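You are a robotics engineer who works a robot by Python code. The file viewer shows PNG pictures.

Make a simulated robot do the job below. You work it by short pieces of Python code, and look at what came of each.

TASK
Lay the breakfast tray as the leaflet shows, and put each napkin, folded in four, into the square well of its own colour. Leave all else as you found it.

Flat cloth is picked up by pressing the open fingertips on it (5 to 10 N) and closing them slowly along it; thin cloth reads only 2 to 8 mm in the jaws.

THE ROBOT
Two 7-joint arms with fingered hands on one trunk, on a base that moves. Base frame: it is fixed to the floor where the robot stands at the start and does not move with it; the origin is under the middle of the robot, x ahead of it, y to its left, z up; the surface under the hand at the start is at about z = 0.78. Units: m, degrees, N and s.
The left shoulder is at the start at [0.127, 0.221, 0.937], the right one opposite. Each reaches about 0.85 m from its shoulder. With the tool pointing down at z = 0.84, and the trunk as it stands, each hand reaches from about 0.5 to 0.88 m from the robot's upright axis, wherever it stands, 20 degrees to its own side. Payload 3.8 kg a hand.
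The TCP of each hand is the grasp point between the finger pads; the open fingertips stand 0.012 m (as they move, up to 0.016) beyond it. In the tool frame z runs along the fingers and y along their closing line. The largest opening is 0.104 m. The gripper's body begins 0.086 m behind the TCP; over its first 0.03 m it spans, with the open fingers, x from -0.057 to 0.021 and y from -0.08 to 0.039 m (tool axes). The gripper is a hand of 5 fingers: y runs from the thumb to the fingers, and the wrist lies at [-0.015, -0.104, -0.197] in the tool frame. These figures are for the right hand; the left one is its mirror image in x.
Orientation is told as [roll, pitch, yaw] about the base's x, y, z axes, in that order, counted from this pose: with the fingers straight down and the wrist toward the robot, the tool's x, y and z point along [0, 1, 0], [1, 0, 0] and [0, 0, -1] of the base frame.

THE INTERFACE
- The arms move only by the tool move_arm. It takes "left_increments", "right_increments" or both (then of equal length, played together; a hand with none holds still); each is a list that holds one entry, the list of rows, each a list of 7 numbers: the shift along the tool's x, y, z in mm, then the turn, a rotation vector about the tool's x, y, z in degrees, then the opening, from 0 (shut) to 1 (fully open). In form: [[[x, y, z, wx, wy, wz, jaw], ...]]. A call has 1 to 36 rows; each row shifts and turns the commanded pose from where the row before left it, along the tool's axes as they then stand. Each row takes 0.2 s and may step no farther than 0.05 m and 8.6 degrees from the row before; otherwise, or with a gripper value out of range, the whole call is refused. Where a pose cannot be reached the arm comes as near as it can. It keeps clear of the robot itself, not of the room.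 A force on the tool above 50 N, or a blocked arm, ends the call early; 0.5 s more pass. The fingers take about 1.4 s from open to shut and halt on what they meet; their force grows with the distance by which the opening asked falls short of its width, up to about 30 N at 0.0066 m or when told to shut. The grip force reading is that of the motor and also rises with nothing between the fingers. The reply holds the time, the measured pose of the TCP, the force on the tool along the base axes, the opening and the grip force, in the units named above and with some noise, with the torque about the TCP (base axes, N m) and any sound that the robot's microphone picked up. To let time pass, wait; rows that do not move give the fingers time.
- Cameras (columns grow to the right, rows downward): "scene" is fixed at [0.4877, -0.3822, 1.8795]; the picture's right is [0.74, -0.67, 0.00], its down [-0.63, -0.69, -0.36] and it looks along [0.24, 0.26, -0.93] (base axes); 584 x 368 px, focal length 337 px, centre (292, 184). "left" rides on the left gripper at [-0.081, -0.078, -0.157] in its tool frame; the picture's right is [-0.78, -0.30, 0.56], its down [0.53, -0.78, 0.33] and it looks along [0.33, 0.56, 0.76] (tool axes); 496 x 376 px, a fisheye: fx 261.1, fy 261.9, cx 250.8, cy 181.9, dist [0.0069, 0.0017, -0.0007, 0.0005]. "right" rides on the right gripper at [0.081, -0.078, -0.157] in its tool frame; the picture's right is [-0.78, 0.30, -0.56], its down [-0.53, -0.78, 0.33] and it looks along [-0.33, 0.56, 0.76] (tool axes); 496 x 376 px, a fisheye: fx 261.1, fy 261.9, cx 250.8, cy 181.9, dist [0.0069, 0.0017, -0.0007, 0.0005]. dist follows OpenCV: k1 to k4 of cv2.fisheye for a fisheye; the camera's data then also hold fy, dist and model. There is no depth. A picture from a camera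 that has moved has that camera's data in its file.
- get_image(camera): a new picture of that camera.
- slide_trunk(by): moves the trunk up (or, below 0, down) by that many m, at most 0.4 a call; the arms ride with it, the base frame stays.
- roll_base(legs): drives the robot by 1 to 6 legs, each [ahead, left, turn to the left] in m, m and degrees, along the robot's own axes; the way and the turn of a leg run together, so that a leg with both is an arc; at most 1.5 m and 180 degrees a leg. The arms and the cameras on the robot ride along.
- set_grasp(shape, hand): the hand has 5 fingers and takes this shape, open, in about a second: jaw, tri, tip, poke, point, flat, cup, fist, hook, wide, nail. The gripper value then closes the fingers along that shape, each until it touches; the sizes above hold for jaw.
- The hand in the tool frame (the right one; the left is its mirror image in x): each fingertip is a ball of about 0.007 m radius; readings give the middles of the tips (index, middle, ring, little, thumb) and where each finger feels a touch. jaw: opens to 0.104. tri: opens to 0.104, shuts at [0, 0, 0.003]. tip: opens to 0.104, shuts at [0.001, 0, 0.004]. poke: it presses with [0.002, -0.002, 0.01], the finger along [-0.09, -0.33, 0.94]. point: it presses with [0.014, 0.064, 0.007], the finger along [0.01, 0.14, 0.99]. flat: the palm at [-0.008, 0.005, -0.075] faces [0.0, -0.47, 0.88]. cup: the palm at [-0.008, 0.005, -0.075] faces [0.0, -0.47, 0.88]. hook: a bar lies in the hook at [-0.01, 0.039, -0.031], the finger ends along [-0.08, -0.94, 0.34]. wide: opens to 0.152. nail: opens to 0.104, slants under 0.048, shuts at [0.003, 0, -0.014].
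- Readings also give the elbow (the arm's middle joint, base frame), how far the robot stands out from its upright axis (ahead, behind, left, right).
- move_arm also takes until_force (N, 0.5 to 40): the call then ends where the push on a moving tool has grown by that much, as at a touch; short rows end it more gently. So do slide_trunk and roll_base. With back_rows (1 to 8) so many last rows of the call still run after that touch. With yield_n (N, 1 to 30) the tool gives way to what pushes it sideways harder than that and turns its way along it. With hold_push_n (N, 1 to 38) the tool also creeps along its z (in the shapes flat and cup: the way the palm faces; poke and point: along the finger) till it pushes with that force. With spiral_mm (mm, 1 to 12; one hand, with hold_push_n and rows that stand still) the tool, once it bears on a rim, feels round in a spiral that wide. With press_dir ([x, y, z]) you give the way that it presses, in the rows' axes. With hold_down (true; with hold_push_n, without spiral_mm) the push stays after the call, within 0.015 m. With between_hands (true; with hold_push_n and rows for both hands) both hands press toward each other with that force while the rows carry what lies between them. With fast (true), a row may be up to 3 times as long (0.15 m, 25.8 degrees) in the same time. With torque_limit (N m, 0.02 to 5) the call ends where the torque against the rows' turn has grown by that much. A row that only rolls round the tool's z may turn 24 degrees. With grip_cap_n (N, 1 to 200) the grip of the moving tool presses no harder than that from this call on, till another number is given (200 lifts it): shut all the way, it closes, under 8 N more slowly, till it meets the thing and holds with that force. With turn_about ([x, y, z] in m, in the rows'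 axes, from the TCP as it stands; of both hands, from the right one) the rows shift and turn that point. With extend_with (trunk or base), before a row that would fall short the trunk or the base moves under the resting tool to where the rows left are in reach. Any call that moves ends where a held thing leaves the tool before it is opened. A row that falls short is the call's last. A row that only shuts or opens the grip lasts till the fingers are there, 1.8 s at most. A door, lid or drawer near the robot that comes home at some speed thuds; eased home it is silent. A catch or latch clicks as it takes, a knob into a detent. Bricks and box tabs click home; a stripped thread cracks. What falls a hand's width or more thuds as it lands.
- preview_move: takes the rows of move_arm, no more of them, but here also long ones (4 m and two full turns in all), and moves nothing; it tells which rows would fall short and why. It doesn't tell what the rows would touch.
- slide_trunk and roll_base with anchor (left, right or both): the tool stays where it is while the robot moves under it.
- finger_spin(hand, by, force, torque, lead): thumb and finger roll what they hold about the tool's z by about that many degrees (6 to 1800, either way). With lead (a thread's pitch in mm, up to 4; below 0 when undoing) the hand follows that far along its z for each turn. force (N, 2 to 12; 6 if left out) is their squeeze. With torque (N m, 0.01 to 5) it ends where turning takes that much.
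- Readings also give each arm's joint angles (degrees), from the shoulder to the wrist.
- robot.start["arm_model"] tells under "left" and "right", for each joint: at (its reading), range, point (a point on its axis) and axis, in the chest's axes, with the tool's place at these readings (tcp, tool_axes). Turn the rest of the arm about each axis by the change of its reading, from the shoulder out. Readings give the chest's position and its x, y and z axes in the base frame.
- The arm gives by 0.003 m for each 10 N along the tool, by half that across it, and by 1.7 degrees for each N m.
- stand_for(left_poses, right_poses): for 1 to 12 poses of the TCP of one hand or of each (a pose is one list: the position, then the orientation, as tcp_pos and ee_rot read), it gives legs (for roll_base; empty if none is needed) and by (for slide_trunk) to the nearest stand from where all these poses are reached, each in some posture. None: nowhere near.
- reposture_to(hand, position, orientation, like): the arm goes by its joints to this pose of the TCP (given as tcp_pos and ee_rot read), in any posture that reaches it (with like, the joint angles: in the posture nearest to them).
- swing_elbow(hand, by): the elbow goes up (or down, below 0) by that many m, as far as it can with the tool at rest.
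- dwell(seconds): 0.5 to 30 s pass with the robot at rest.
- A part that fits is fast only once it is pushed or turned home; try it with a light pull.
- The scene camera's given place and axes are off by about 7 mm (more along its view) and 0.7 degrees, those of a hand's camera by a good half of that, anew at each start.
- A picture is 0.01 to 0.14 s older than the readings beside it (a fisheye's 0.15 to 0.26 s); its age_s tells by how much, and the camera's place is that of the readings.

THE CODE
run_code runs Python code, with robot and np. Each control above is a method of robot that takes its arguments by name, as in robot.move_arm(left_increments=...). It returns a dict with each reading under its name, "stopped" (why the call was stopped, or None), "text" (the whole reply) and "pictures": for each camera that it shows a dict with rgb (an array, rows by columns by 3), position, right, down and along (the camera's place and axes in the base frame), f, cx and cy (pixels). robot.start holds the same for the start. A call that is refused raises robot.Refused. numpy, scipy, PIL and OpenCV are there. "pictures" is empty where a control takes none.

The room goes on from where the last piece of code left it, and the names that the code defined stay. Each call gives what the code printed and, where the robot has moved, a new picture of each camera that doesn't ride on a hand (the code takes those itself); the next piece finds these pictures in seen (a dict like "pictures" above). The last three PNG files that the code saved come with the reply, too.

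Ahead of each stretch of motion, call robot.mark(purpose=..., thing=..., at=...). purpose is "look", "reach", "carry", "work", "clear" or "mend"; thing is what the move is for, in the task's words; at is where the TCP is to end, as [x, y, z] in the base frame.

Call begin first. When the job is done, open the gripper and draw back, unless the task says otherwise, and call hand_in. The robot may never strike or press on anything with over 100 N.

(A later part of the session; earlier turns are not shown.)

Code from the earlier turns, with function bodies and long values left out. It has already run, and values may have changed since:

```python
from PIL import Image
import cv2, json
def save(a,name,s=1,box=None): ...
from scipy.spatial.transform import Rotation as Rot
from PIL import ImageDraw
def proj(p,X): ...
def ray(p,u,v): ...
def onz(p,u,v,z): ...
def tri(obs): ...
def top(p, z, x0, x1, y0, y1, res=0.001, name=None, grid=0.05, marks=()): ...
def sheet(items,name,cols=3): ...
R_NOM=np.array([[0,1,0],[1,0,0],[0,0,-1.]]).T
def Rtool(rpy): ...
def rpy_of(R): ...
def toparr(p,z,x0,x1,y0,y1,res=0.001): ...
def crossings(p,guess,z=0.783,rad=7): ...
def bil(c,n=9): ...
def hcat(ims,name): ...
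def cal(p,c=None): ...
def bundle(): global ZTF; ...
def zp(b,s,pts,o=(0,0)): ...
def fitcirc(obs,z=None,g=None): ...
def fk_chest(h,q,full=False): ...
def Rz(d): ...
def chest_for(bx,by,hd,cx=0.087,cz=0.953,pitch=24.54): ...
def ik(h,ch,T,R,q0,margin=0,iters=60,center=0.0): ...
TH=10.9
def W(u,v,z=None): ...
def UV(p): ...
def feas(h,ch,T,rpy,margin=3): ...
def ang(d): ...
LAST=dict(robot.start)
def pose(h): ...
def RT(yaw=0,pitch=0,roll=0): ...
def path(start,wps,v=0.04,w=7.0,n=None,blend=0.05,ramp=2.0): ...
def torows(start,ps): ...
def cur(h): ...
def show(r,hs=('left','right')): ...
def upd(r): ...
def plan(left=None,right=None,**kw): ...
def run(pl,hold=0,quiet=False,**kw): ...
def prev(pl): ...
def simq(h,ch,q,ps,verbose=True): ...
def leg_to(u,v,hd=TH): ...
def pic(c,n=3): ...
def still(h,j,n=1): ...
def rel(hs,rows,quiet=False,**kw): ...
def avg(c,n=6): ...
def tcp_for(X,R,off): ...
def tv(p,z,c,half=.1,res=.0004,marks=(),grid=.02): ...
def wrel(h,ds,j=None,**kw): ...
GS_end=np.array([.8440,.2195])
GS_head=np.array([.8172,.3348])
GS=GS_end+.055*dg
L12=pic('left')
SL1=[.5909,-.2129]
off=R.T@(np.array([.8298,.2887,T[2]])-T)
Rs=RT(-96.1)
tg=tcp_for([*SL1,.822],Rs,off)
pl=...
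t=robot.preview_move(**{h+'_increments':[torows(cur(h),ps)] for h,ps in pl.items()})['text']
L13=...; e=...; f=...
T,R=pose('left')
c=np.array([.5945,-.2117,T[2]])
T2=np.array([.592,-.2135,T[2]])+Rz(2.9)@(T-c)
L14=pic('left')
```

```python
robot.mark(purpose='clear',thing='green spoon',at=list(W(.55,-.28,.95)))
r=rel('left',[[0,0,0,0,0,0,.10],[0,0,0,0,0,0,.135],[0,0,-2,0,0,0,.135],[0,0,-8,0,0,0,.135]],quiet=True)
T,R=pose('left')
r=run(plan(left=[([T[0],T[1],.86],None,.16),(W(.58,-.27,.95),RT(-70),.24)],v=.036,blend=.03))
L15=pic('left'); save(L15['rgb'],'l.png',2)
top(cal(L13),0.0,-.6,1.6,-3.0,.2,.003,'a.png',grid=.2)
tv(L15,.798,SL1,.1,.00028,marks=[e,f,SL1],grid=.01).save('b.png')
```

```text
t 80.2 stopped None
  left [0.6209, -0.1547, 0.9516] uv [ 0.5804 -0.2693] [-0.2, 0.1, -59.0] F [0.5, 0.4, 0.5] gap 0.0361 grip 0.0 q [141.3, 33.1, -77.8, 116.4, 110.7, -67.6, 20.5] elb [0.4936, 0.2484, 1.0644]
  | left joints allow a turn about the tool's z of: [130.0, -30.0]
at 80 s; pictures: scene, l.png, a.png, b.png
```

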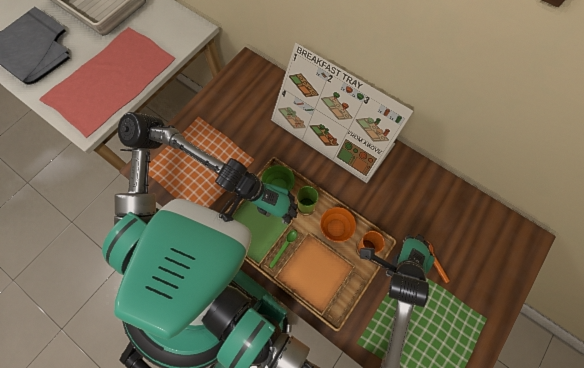

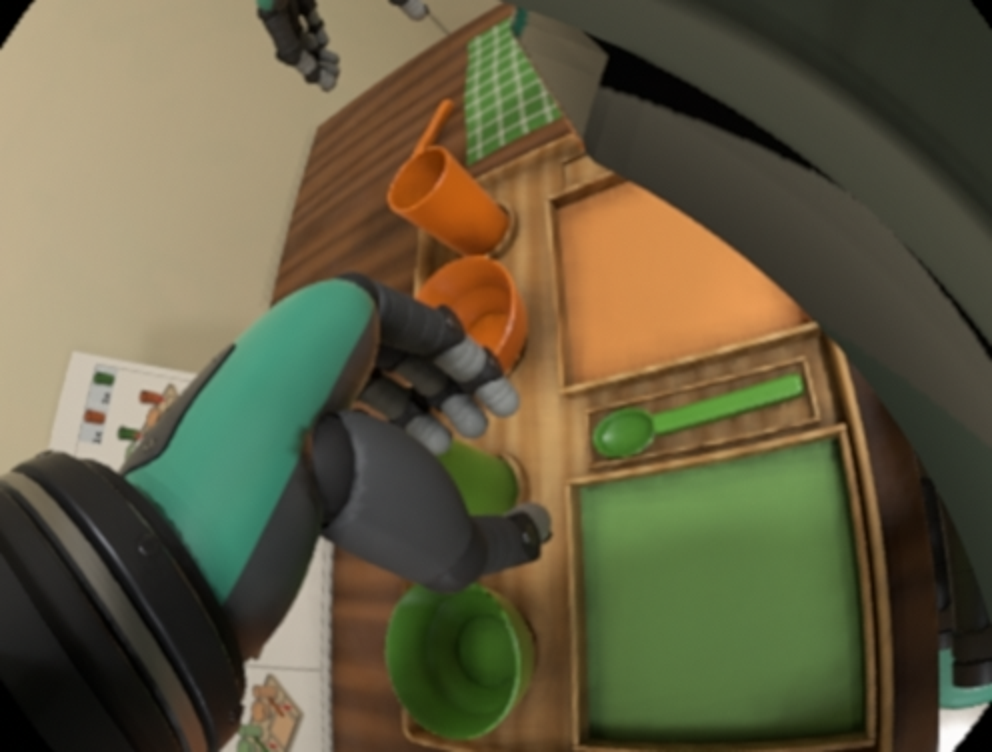

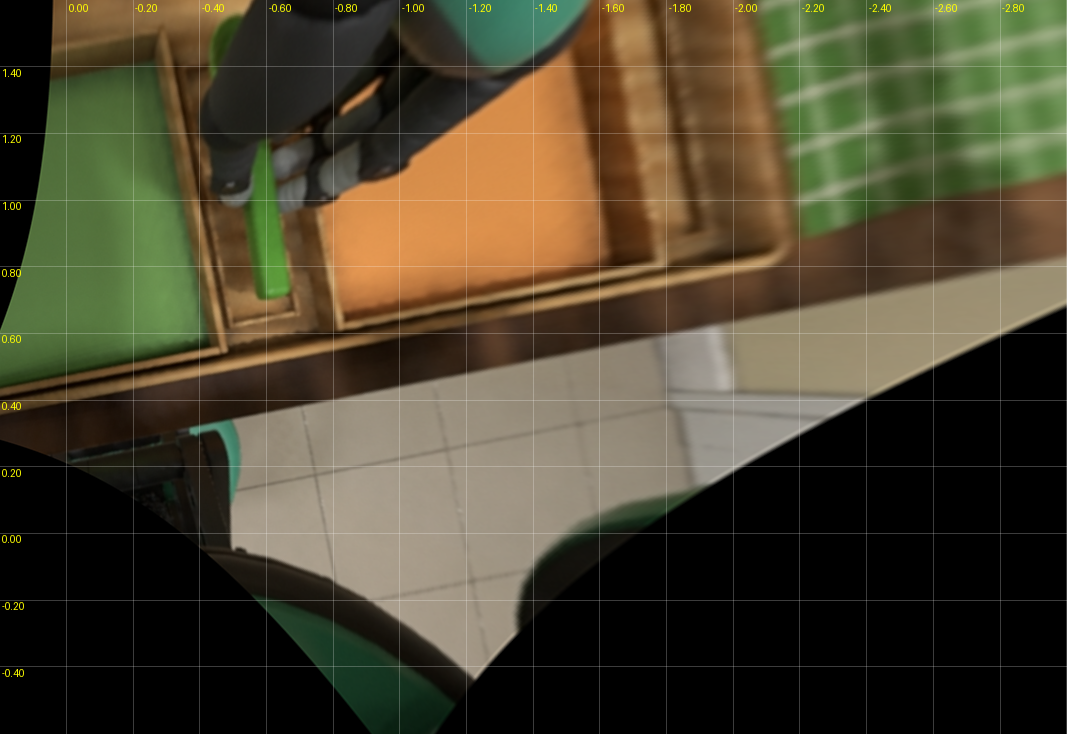

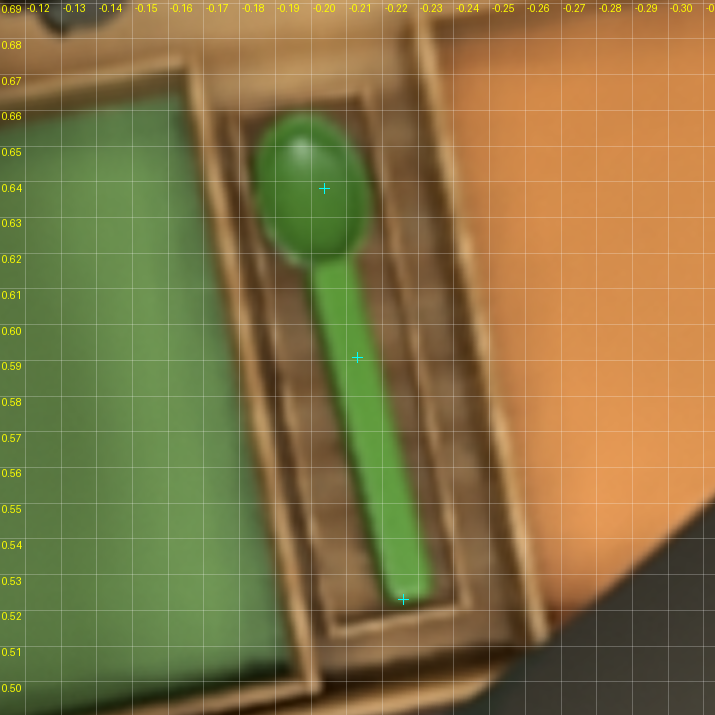

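```python
OS_end=np.array([.896,-.635]);OS_head=np.array([.9335,-.5213]); do=(OS_head-OS_end)/np.linalg.norm(OS_head-OS_end); OS=OS_end+.055*do; yo=ang(do)-90-TH
SL2=[.636,-.4505]
print(UV(OS),yo)
def RP(yaw,pitch=0,roll=0):
    # pitch>0: fingers point away from the wrist side; roll>0: wrist leans to the hand's left
    return Rz(TH+yaw)@Rot.from_euler('y',-pitch,degrees=True).as_matrix()@Rot.from_euler('x',-roll,degrees=True).as_matrix()@R_NOM
print(RP(0,30)[:,2],RP(0,0,10)[:,2])
for bu in(.0,.04):
  ch=chest_for(*W(bu,-.8),TH); print('stand',bu)
  for h,seq in(('left',[(UV(OS),.79,RT(yo)),((.6,-.6),.9,RT(-60)),(UV(SL2),.8,RT(-94)),((.55,-.62),.9,RT(-40)),((.592,-.695),.79,RP(-5,0,5)),((.60,-.695),.95,RP(-5,10,5)),((.48,-.695),.80,RP(-5,35,5)),((.55,-.8),.79,RP(-90)),((.55,-.8),.97,RP(-90))]),('right',[((.592,-.905),.79,RP(5,0,-5)),((.60,-.905),.95,RP(5,10,-5)),((.48,-.905),.80,RP(5,35,-5))]),('right',None)):
    if seq is None: seq=last; q=np.array(LAST[h+'_joint angles'])*[1,1,1,1,1,-1,1]+[0,0,0,0,180,0,180]
    else: q=np.array(LAST[h+'_joint angles'])
    last=seq; t,r=fk_chest(h,q); s=(ch[0]+ch[1]@t,ch[1]@r,1)
    for X,z,R in seq:
        ps=path(s,[(W(*X,z),R,None)]); q=simq(h,ch,q,ps); s=ps[-1]
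```

```text
[ 0.78655258 -0.74494075] -29.153346326420582
[ 0.49097936  0.09454772 -0.8660254 ] [ 0.03283608 -0.17051534 -0.98480775]
stand 0.0
left err 0.2 q [121.  15. -94.  48.  94. -56.   4.] min [121.  15. -95.  48.  93. -67.   4.] max [141.  36. -79. 116. 110. -56.  20.] elbow zmin 0.969
left err 0.2 q [129.  59. -83.  92. 114. -75. -24.] min [122.  18. -94.  51.  94. -75. -24.] max [129.  59. -83.  92. 114. -56.   4.] elbow zmin 0.971
left err 0.1 q [117.  66. -83.  96. 125. -82. -64.] min [117.  59. -83.  93. 114. -82. -64.] max [129.  66. -82.  96. 125. -75. -26.] elbow zmin 0.946
left err 0.1 q [133.  66. -83. 113. 100. -72.  10.] min [117.  66. -83.  97. 100. -81. -62.] max [133.  69. -83. 113. 125. -70.  10.] elbow zmin 0.947
left err 0.2 q [127.  51. -95. 116.  67. -69.  67.] min [127.  51. -95. 114.  67. -71.  12.] max [133.  66. -84. 118.  99. -67.  67.] elbow zmin 0.977
left err 0.1 q [139.  50. -86. 112.  76. -77.  62.] min [127.  50. -94. 112.  68. -77.  62.] max [139.  51. -86. 116.  76. -70.  67.] elbow zmin 0.98
left err 71.0 q [ 141.   48. -119.  143.   25.  -77.  107.] min [ 133.   48. -119.  115.   25.  -77.   63.] max [141.  63. -86. 143.  74. -73. 107.] elbow zmin 0.984
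left err 69.0 q [ 138.   34. -112.   96.  134.  -51.  -44.] min [ 138.   34. -145.   96.   25.  -71.  -44.] max [ 169.   55. -112.  143.  134.  -12.  109.] elbow zmin 1.031
left err 0.2 q [ 151.   29. -102.   81.  144.  -72.  -40.] min [ 139.   29. -111.   81.  134.  -72.  -44.] max [ 151.   34. -102.   96.  144.  -52.  -40.] elbow zmin 1.034
right err 0.2 q [ 120.   51.  -88.  116. -115.   72. -114.] min [ 120.   51.  -88.  110. -115.   72. -156.] max [ 138.   86.  -72.  122.  -89.   95. -114.] elbow zmin 0.959
right err 0.1 q [ 133.   49.  -79.  112. -107.   80. -119.] min [ 121.   49.  -88.  112. -114.   73. -119.] max [ 133.   51.  -79.  116. -107.   80. -114.] elbow zmin 0.961
right err 71.0 q [ 106.   54.  -87.  143. -162.   85.  -92.] min [ 106.   51.  -88.  115. -162.   76. -118.] max [ 133.   63.  -79.  143. -109.   85.  -92.] elbow zmin 0.909
right err 0.2 q [120.  51. -88. 116.  65. -72.  66.] min [120.  51. -88. 110.  65. -95.  24.] max [138.  86. -72. 122.  91. -72.  66.] elbow zmin 0.959
right err 0.1 q [133.  49. -79. 112.  73. -80.  61.] min [121.  49. -88. 112.  66. -80.  61.] max [133.  51. -79. 116.  73. -73.  66.] elbow zmin 0.961
right err 71.0 q [101.  53. -83. 143.  16. -86.  86.] min [101.  51. -87. 115.  16. -86.  62.] max [133.  63. -79. 143.  71. -76.  87.] elbow zmin 0.895
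stand 0.04
left err 0.2 q [124.  24. -97.  66.  90. -55.  15.] min [124.  24. -97.  66.  90. -67.  15.] max [141.  37. -79. 116. 110. -55.  20.] elbow zmin 0.978
left err 0.1 q [131.  65. -84. 102. 115. -74. -20.] min [124.  26. -96.  69.  90. -74. -20.] max [131.  65. -84. 102. 115. -55.  15.] elbow zmin 0.979
left err 0.1 q [120.  74. -86. 106. 126. -80. -62.] min [120.  66. -86. 103. 115. -80. -62.] max [131.  74. -84. 106. 126. -74. -22.] elbow zmin 0.949
left err 0.1 q [135.  72. -83. 121. 102. -73.  13.] min [120.  72. -86. 107. 102. -79. -60.] max [135.  76. -83. 121. 126. -70.  13.] elbow zmin 0.949
left err 0.2 q [128.  55. -95. 125.  67. -72.  72.] min [128.  55. -95. 122.  67. -72.  16.] max [135.  71. -83. 126. 100. -69.  72.] elbow zmin 0.978
left err 0.1 q [141.  53. -84. 120.  77. -80.  66.] min [128.  53. -94. 120.  67. -80.  66.] max [141.  55. -84. 125.  77. -72.  71.] elbow zmin 0.98
left err 100.7 q [ 150.   31. -121.  143.   39.  -88.  120.] min [ 137.   31. -121.  123.   39.  -88.   67.] max [150.  63. -85. 143.  75. -77. 120.] elbow zmin 0.998
left err 99.8 q [ 142.   37. -114.  106.  132.  -47.  -39.] min [ 142.   30. -142.  106.   37.  -78.  -39.] max [ 169.   57. -114.  143.  132.  -18.  121.] elbow zmin 1.042
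left err 0.2 q [ 155.   33. -103.   91.  144.  -69.  -36.] min [ 143.   33. -113.   91.  133.  -69.  -39.] max [ 155.   37. -103.  106.  144.  -48.  -36.] elbow zmin 1.045
right err 0.2 q [ 121.   55.  -88.  125. -115.   75. -110.] min [ 121.   55.  -88.  110. -115.   75. -156.] max [ 138.   86.  -72.  128.  -89.   95. -110.] elbow zmin 0.96
right err 0.1 q [ 135.   53.  -78.  120. -105.   83. -115.] min [ 122.   53.  -88.  120. -115.   75. -115.] max [ 135.   55.  -78.  125. -105.   83. -110.] elbow zmin 0.962
right err 100.7 q [ 110.   40.  -91.  143. -159.  104.  -86.] min [ 110.   40.  -91.  123. -159.   79. -113.] max [ 134.   63.  -78.  143. -107.  104.  -86.] elbow zmin 0.919
right err 0.2 q [121.  55. -88. 125.  65. -75.  70.] min [121.  55. -88. 110.  65. -95.  24.] max [138.  86. -72. 128.  91. -75.  70.] elbow zmin 0.96
right err 0.1 q [135.  53. -78. 120.  75. -83.  65.] min [122.  53. -88. 120.  65. -83.  65.] max [135.  55. -78. 125.  75. -75.  70.] elbow zmin 0.962
right err 100.7 q [  91.   38.  -76.  143.   10. -107.   81.] min [  91.   38.  -82.  123.   10. -107.   67.] max [134.  63. -76. 143.  73. -79.  85.] elbow zmin 0.847
at 80 s; pictures: none, as the robot has not moved
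```

```python
robot.mark(purpose='reach',thing='orange spoon',at=[*OS,.791])
r=upd(robot.roll_base(legs=[leg_to(0.005,-.80)])); show(r); print(r['robot x, y, heading'],UV(r['robot x, y, heading']))
L16=pic('left');R16=pic('right')
pl=plan(left=[(W(.70,-.78,.92),RT(-35),.24),([*OS,.87],RT(yo),.24),([*OS,.808],RT(yo),.24)],v=.036,blend=.04)
t=robot.preview_move(**{h+'_increments':[torows(cur(h),ps)] for h,ps in pl.items()})['text'];print(t)
if t.startswith('every row'):
    r=run(pl,hold=1)
    L17=pic('left')
    hcat([Image.fromarray(p['rgb']).resize((744,564)) for p in(L16,L17)],'l.png')
    tv(L17,.7905,OS,.09,.00025,marks=[OS_head,OS_end,OS],grid=.01).save('a.png')
```

```text
t 84.5 stopped None
  left [0.5652, -0.769, 0.9522] uv [ 0.4096 -0.862 ] [-0.2, 0.1, -59.1] F [1.1, -0.8, 0.7] gap 0.0361 grip 0.1 q [141.3, 33.0, -77.9, 116.4, 110.7, -67.6, 20.5] elb [0.4358, -0.3665, 1.0647]
  right [0.7229, -1.0733, 0.9854] uv [ 0.5069 -1.1906] [-0.1, 0.2, 11.2] F [0.6, 0.7, 0.5] gap 0.0844 grip 0.1 q [138.9, 85.7, -71.6, 109.0, -88.8, 96.1, -156.8] elb [0.4236, -1.2539, 0.9663]
[0.1604, -0.7819, 11.2] [ 0.00965245 -0.79812443]
every row is in reach
left fingertips at the last pose, as now bent (base frame): [[0.935, -0.596, 0.803], [0.941, -0.58, 0.803], [0.947, -0.564, 0.807], [0.954, -0.55, 0.819], [0.889, -0.574, 0.804]]
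t 88.2 stopped None
  left [0.915, -0.581, 0.8071] uv [ 0.7886 -0.7435] [0.1, 0.4, -18.6] F [-1.1, -0.3, -0.4] gap 0.0361 grip 0.1 q [121.7, 16.2, -92.6, 50.1, 92.9, -57.7, 5.0] elb [0.5085, -0.4354, 0.9785]
  | left joints allow a turn about the tool's z of: [30.0, -70.0]
at 88 s; pictures: scene, l.png, a.png
```

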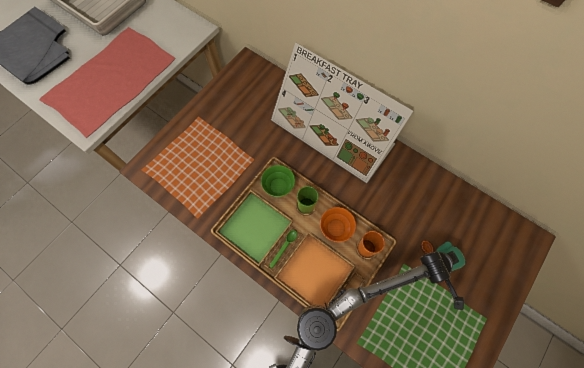

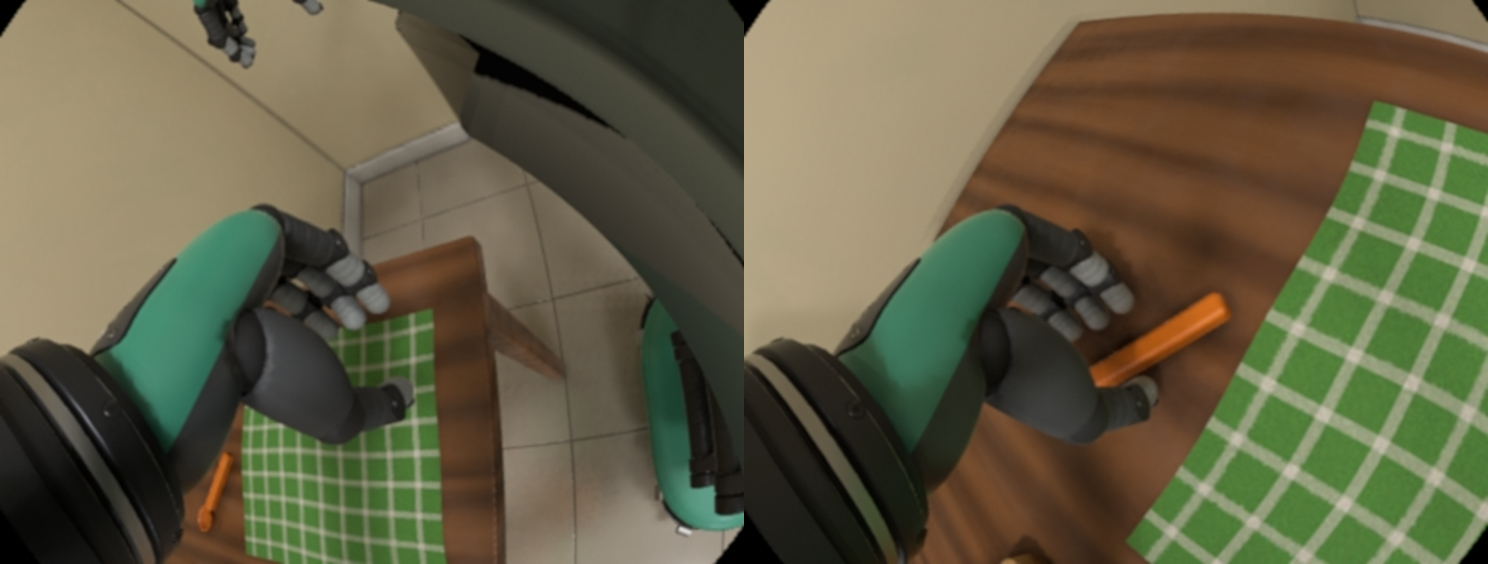

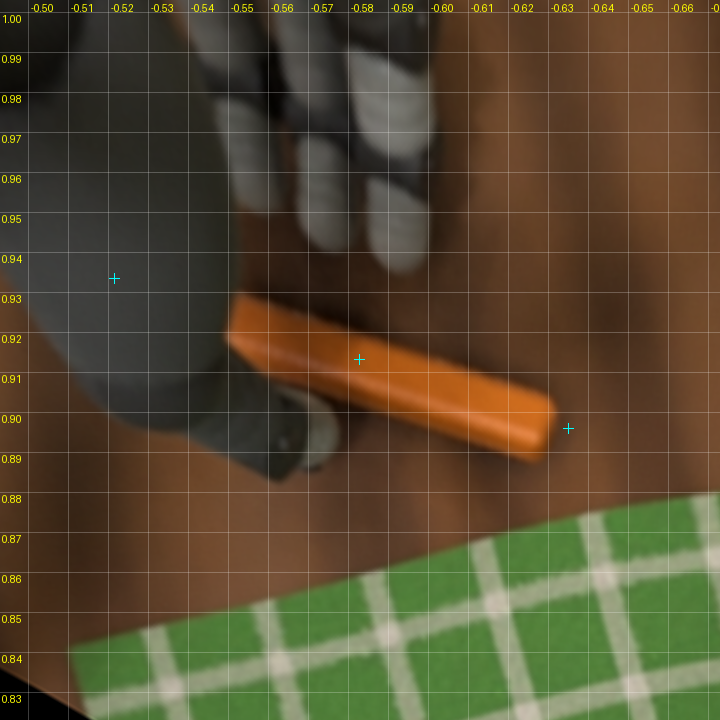

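```python
r=rel('left',[[0,-.4,4,0,0,0,.24]]*3+[[0,0,2,0,0,0,.24]]*5,until_force=2.5)
r=rel('left',[[0,0,-1,0,0,0,.18],[0,0,0,0,0,0,.12],[0,0,0,0,0,0,.06],[0,0,0,0,0,0,0],[0,0,0,0,0,0,0]],grip_cap_n=12)
L18=pic('left')
tv(L18,.7905,OS,.09,.0002,marks=[OS_head,OS_end,pose('left')[0][:2]],grid=.01).save('a.png')
```

```text
t 90.0 stopped stopped in row 7 (left hand): the force on the tool changed by as much as was asked; the commanded pose now lies on the row's line, as far along as the tool got
  left [0.9126, -0.5816, 0.7926] uv [ 0.7862 -0.7437] [0.1, 0.3, -18.6] F [0.1, 0.1, 1.6] gap 0.0369 grip 0.0 q [120.3, 17.3, -92.7, 52.1, 91.6, -56.3, 6.1] elb [0.5066, -0.4308, 0.9688]
  | left_touch: [[-0.0104, 0.027, 0.0128], -, -, -, -]
  | left joints allow a turn about the tool's z of: [30.0, -70.0]
  | stopped in row 7 (left hand): the force on the tool changed by as much as was asked; the commanded pose now lies on the row's line, as far along as the tool got
t 92.7 stopped None
  left [0.9129, -0.5817, 0.793] uv [ 0.7864 -0.7438] [0.1, 0.4, -18.6] F [-0.4, 0.0, -0.3] gap 0.0132 grip 11.8 q [120.4, 17.1, -92.6, 51.8, 91.6, -56.5, 6.0] elb [0.5076, -0.4319, 0.9714]
  | left_touch: [[-0.0075, 0.0094, 0.0036], [0.0102, 0.0059, 0.0038], -, -, [-0.0003, -0.0061, 0.0023]]
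  | left joints allow a turn about the tool's z of: [30.0, -70.0]
at 93 s; pictures: scene, a.png
```

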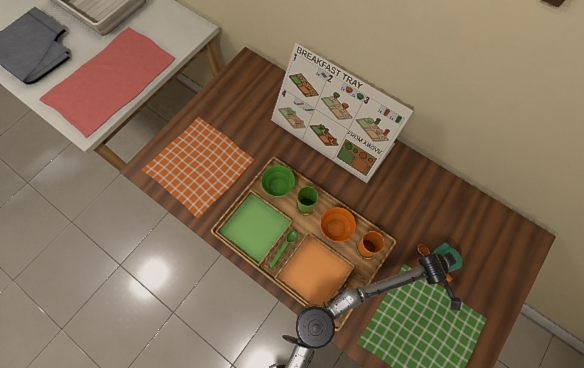

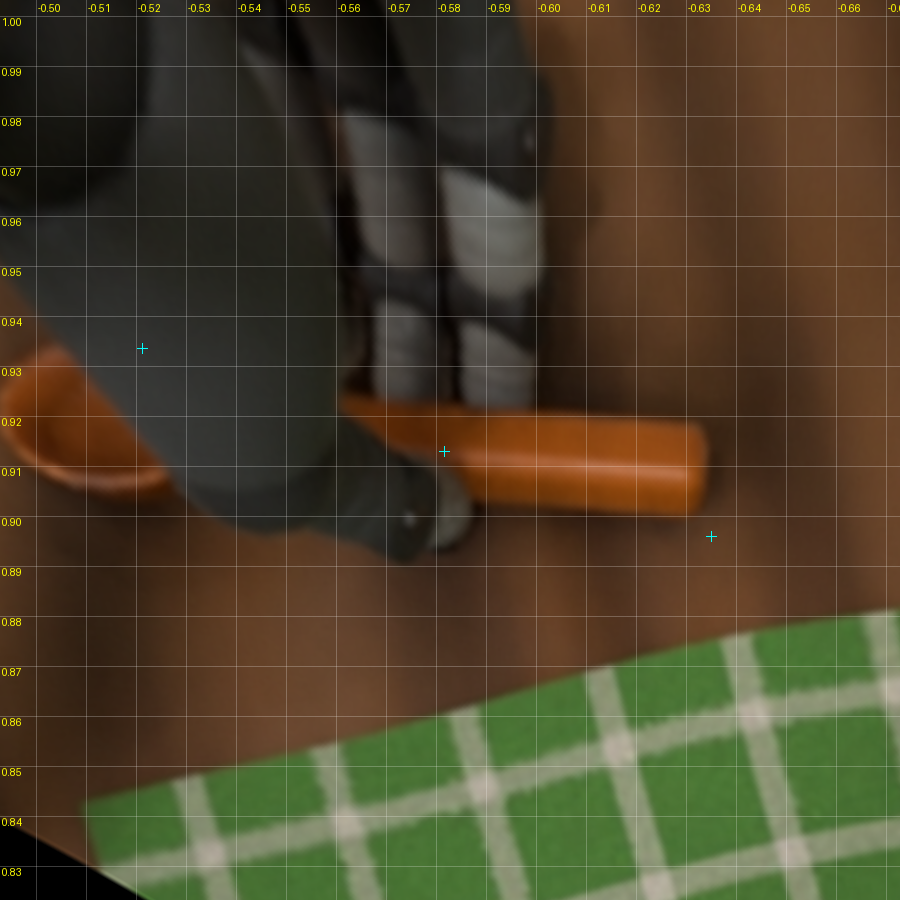

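```python
T,R=pose('left'); off=R.T@(np.array([.918,-.5645,T[2]])-T); Rs=RT(-102)
tg=tcp_for([*SL2,.824],Rs,off); print(off,tg,UV(tg))
robot.mark(purpose='carry',thing='orange spoon',at=[tg[0],tg[1],.802])
pl=plan(left=[([T[0],T[1],.86],None,None),(W(.60,-.70,.88),RT(-70),None),([tg[0],tg[1],.87],Rs,None),(tg,Rs,None)],v=.034,blend=.04)
t=robot.preview_move(**{h+'_increments':[torows(cur(h),ps)] for h,ps in pl.items()})['text'];print(t)
if t.startswith('every row'):
    r=run(pl,hold=1)
    L19=pic('left'); save(L19['rgb'],'l.png',2)
    e=np.array(SL2)-.069*Rz(TH)[:2,0]; f=np.array(SL2)+.048*Rz(TH)[:2,0]
    hcat([tv(L19,pose('left')[0][2]-.002,SL2,.1,.00028,marks=[e,f,SL2],grid=.01),tv(L19,.79,SL2,.1,.00028,marks=[e,f,SL2],grid=.01)],'a.png')
```

```text
[ 1.79282739e-02 -6.52465328e-04  3.58459208e-05] [ 0.6180625  -0.45080817  0.82403585] [ 0.52166609 -0.55954781]
every row is in reach
left fingertips at the last pose, as now bent (base frame): [[0.61, -0.468, 0.819], [0.627, -0.463, 0.818], [0.644, -0.466, 0.822], [0.659, -0.463, 0.834], [0.616, -0.442, 0.82]]
t 96.5 stopped None
  left [0.6156, -0.4528, 0.8198] uv [ 0.5189 -0.561 ] [0.5, -0.3, -90.6] F [1.2, -1.0, -0.7] gap 0.012 grip 11.8 q [110.0, 67.5, -73.4, 99.4, 125.3, -88.4, -66.6] elb [0.3202, -0.2643, 0.9441]
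  | left_touch: [[-0.007, 0.009, 0.0027], [0.0103, 0.0056, 0.004], -, -, [0.0016, -0.0071, 0.0033]]
  | left joints allow a turn about the tool's z of: [110.0, -230.0]
at 97 s; pictures: scene, l.png, a.png
```

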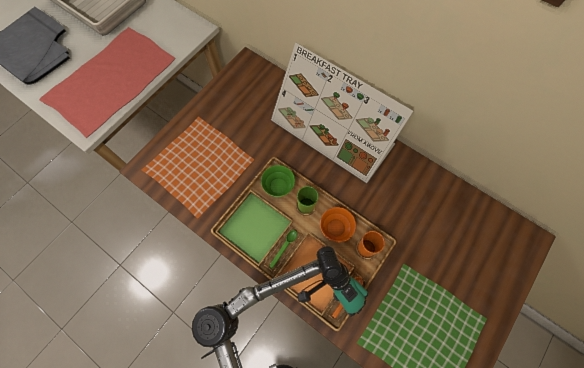

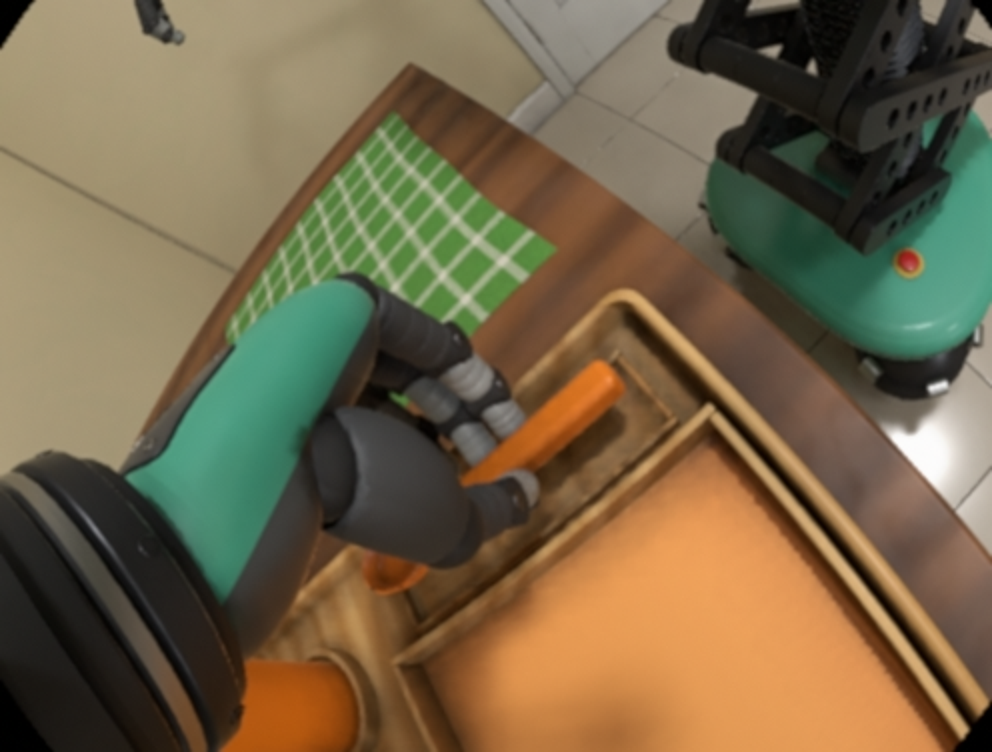

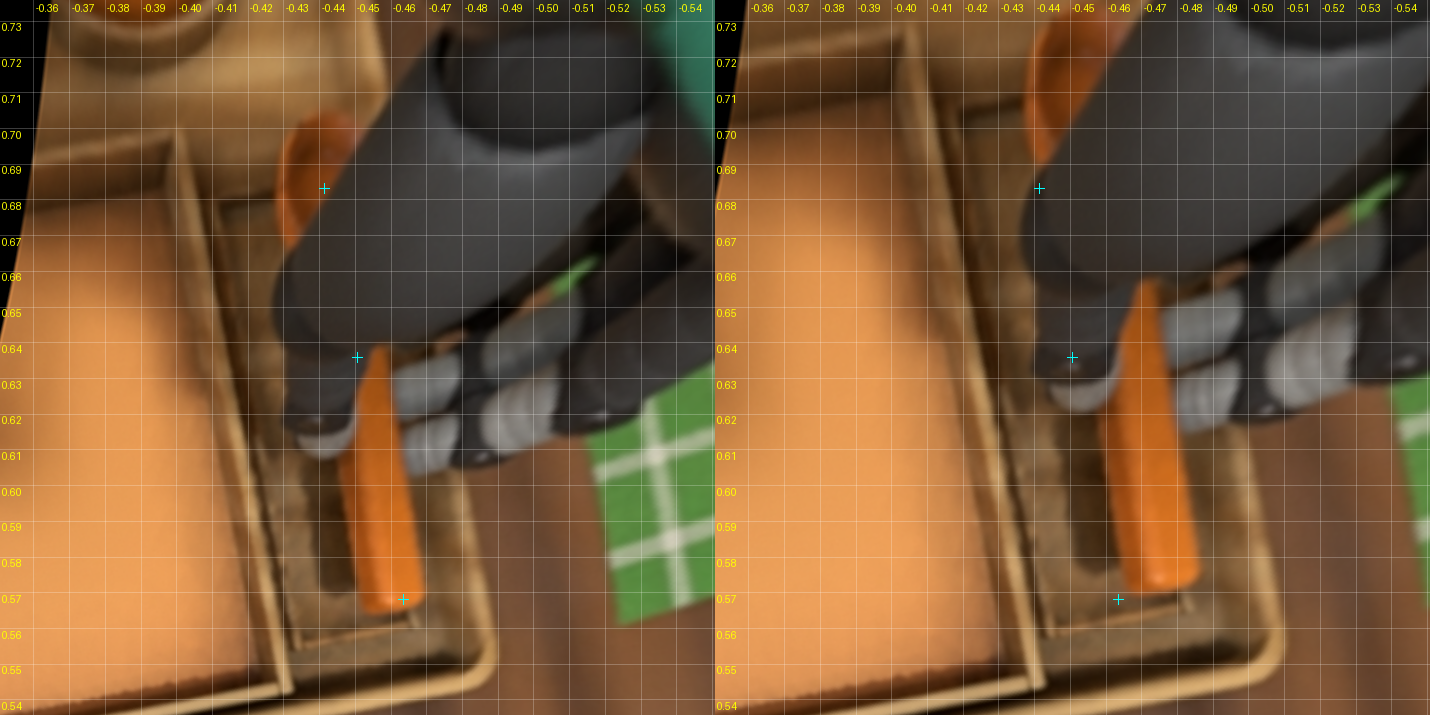

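```python
T,R=pose('left'); c=np.array([.6356,-.452,T[2]]); T2=np.array([.6353,-.4503,T[2]])+Rz(1.6)@(T-c)
r=run(plan(left=[([T2[0],T2[1],.811],Rz(1.6)@R,None)],v=.008,w=2),quiet=True)
r=rel('left',[[0,0,2,0,0,0,0]]*9,until_force=2.5)
L20=pic('left'); save(L20['rgb'],'l.png',2)
tv(L20,.798,SL2,.1,.00028,marks=[e,f,SL2],grid=.01).save('a.png')
```

```text
t 99.3 stopped stopped in row 5 (left hand): the force on the tool changed by as much as was asked; the commanded pose now lies on the row's line, as far along as the tool got
  left [0.6166, -0.452, 0.8073] uv [ 0.52   -0.5604] [0.3, -0.4, -89.3] F [-1.2, -0.3, 1.3] gap 0.0103 grip 12.2 q [108.3, 68.3, -73.7, 100.3, 124.4, -86.3, -66.4] elb [0.3192, -0.2633, 0.9392]
  | left_touch: [[-0.007, 0.0084, 0.0028], [0.0102, 0.0064, 0.0041], -, -, [0.0016, -0.0066, 0.0037]]
  | left joints allow a turn about the tool's z of: [120.0, -220.0]
  | stopped in row 5 (left hand): the force on the tool changed by as much as was asked; the commanded pose now lies on the row's line, as far along as the tool got
at 99 s; pictures: scene, l.png, a.png
```

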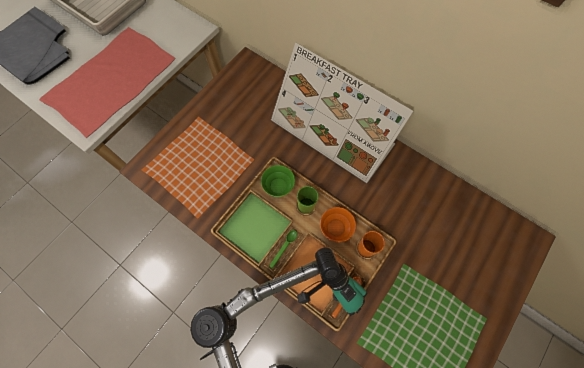

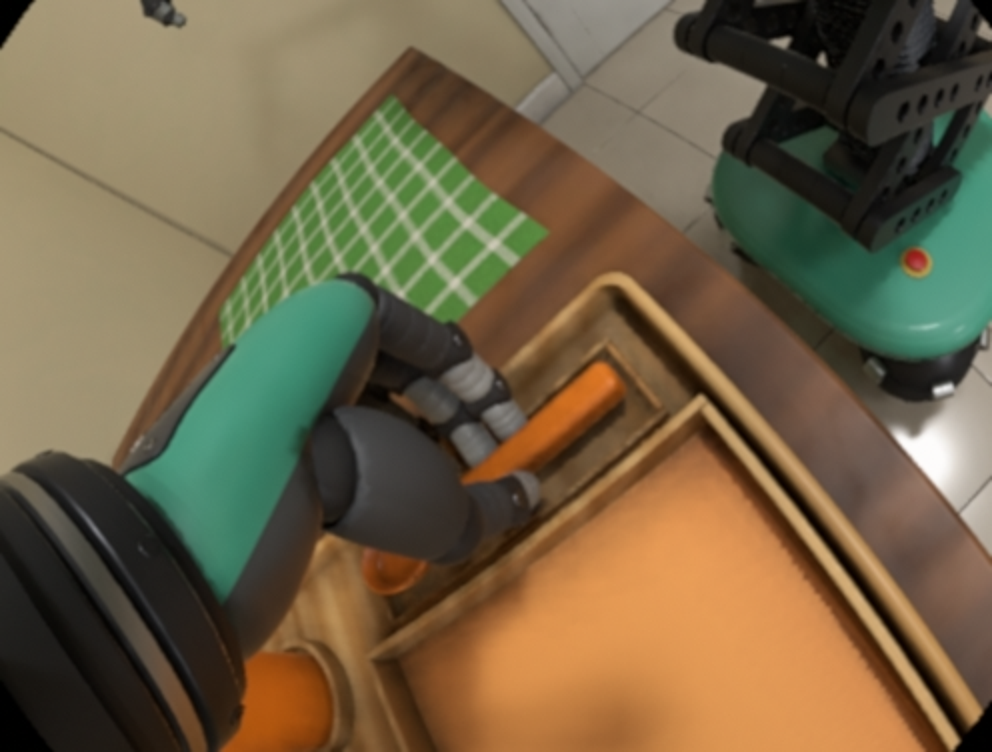

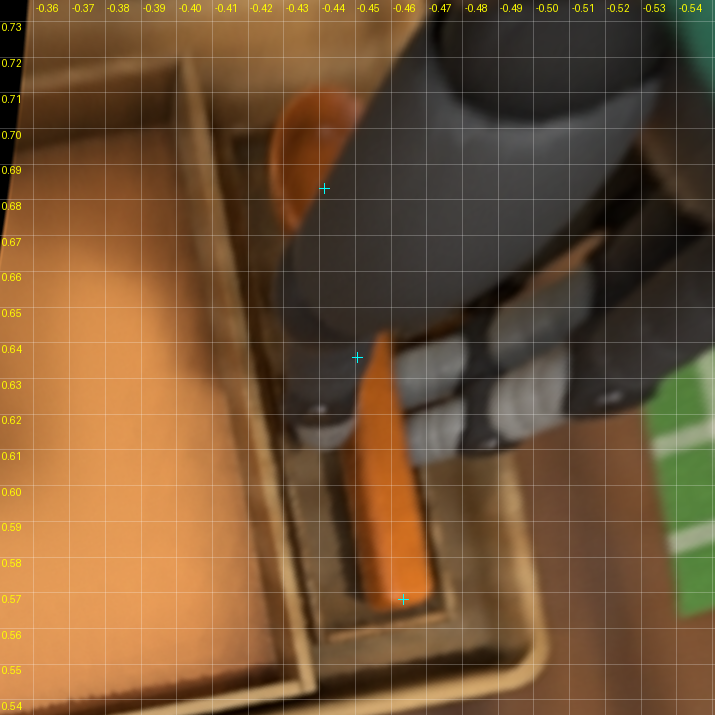

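```python
r=rel('left',[[0,0,1.5,0,0,0,0]]*5,until_force=3.5)
print(r['left_torque'])
L20=pic('left')
tv(L20,.799,SL2,.1,.00028,marks=[e,f,SL2],grid=.01).save('a.png')
```

```text
t 100.5 stopped stopped in row 4 (left hand): the force on the tool changed by as much as was asked; the commanded pose now lies on the row's line, as far along as the tool got
  left [0.6156, -0.4522, 0.8078] uv [ 0.519  -0.5604] [0.3, -0.5, -89.3] F [-0.9, 1.2, 2.3] gap 0.0106 grip 11.7 q [108.1, 68.5, -73.5, 100.5, 124.4, -86.2, -66.5] elb [0.3143, -0.2613, 0.9406]
  | left_touch: [[-0.0078, 0.0071, 0.0026], [0.0103, 0.0049, 0.0043], -, -, [0.0007, -0.0082, 0.0035]]
  | left joints allow a turn about the tool's z of: [120.0, -220.0]
  | stopped in row 4 (left hand): the force on the tool changed by as much as was asked; the commanded pose now lies on the row's line, as far along as the tool got
[-0.02, -0.05, 0.01]
at 101 s; pictures: scene, a.png
```

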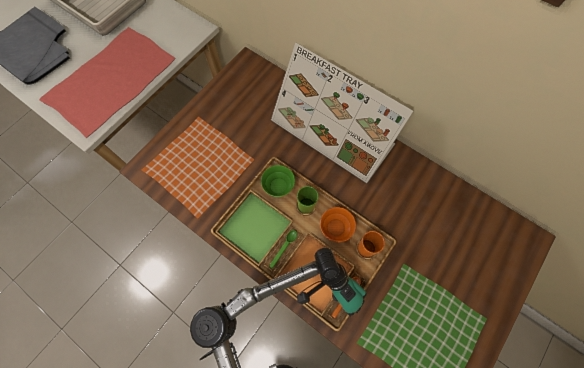

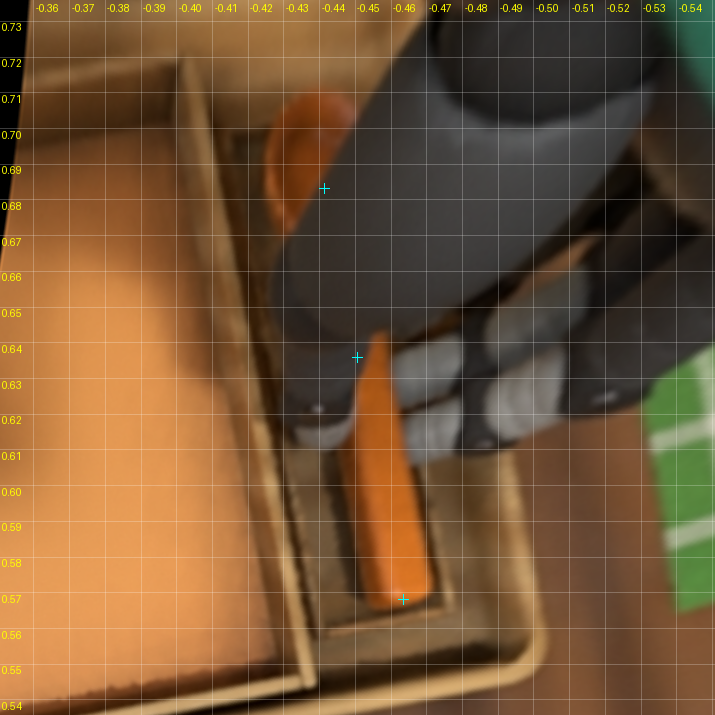

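```python
r=rel('left',[[0,.3,0,-3,0,0,0],[0,.3,.5,-3,0,0,0],[0,0,1,-3,0,0,0]],quiet=True)
r=wrel('left',[[0,0,-1.5]]*6,until_force=3)
L20=pic('left')
tv(L20,.799,SL2,.1,.00028,marks=[e,f,SL2],grid=.01).save('a.png')
```

```text
t 103.0 stopped stopped in row 5 (left hand): the force on the tool changed by as much as was asked; the commanded pose now lies on the row's line, as far along as the tool got
  left [0.6152, -0.453, 0.8035] uv [ 0.5184 -0.5612] [0.4, -9.2, -89.3] F [0.7, 0.1, -0.3] gap 0.0106 grip 12.2 q [103.8, 70.1, -71.9, 97.5, 131.6, -84.4, -72.4] elb [0.306, -0.2585, 0.93]
  | left_touch: [[-0.0073, 0.0077, 0.0031], [0.0099, 0.0047, 0.0031], -, -, [0.0006, -0.007, 0.0028]]
  | left joints allow a turn about the tool's z of: [110.0, -240.0]
  | stopped in row 5 (left hand): the force on the tool changed by as much as was asked; the commanded pose now lies on the row's line, as far along as the tool got
at 103 s; pictures: scene, a.png
```

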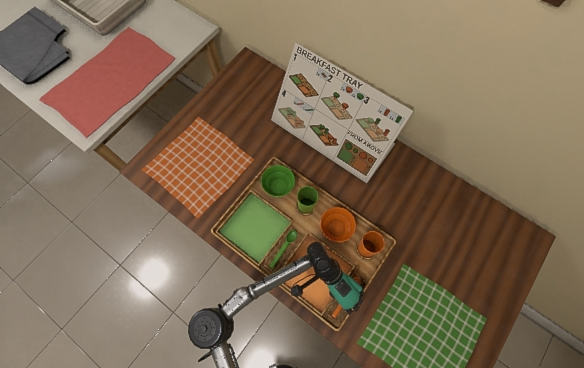

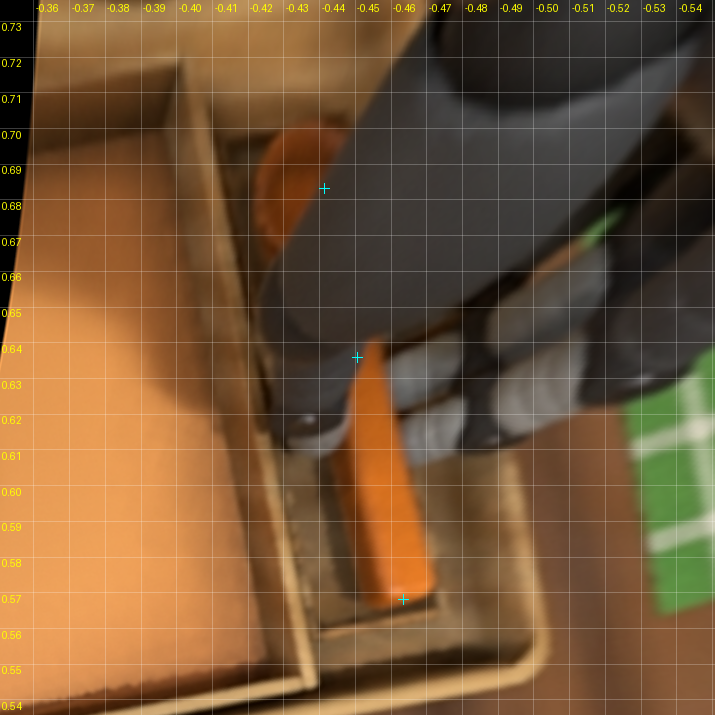

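```python
def tuv(p,z,u0,u1,v0,v1,res=.0005,grid=.02,marks=(),lines=()):
    p=cal(p)
    us=np.arange(u1,u0,-res); vs=np.arange(v1,v0,-res)
    X=np.stack([np.repeat(us[:,None],len(vs),1),np.repeat(vs[None],len(us),0),np.full((len(us),len(vs)),z)],-1)@Rz(TH).T
    uv=proj(p,X).astype(np.float32)
    im=Image.fromarray(cv2.remap(p['rgb'],uv[...,0],uv[...,1],cv2.INTER_CUBIC)); d=ImageDraw.Draw(im,'RGBA')
    if grid:
        for g in np.arange(np.ceil(u0/grid)*grid,u1,grid):
            r=(u1-g)/res; d.line([(0,r),(im.width,r)],fill=(255,255,255,50)); d.text((2,r),'%.2f'%g,fill=(255,255,0,255))
        for g in np.arange(np.ceil(v0/grid)*grid,v1,grid):
            c=(v1-g)/res; d.line([(c,0),(c,im.height)],fill=(255,255,255,50)); d.text((c+2,2),'%.2f'%g,fill=(255,255,0,255))
    for m in marks:
        r=(u1-m[0])/res;c=(v1-m[1])/res
        d.line([(c-6,r),(c+6,r)],fill=(0,255,255,255),width=2);d.line([(c,r-6),(c,r+6)],fill=(0,255,255,255),width=2)
    for l in lines: d.line([((v1-m[1])/res,(u1-m[0])/res) for m in l],fill=(0,255,255,255))
    return im
S1=pic('scene',6)
hcat([tuv(p,.781,.40,.78,-.99,-.61) for p in(S1,L16)],'a.png')
hcat([tuv(p,.781,.40,.78,-.99,-.61) for p in(L17,L19)],'b.png')
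```

```text
at 103 s; pictures: a.png, b.png
```

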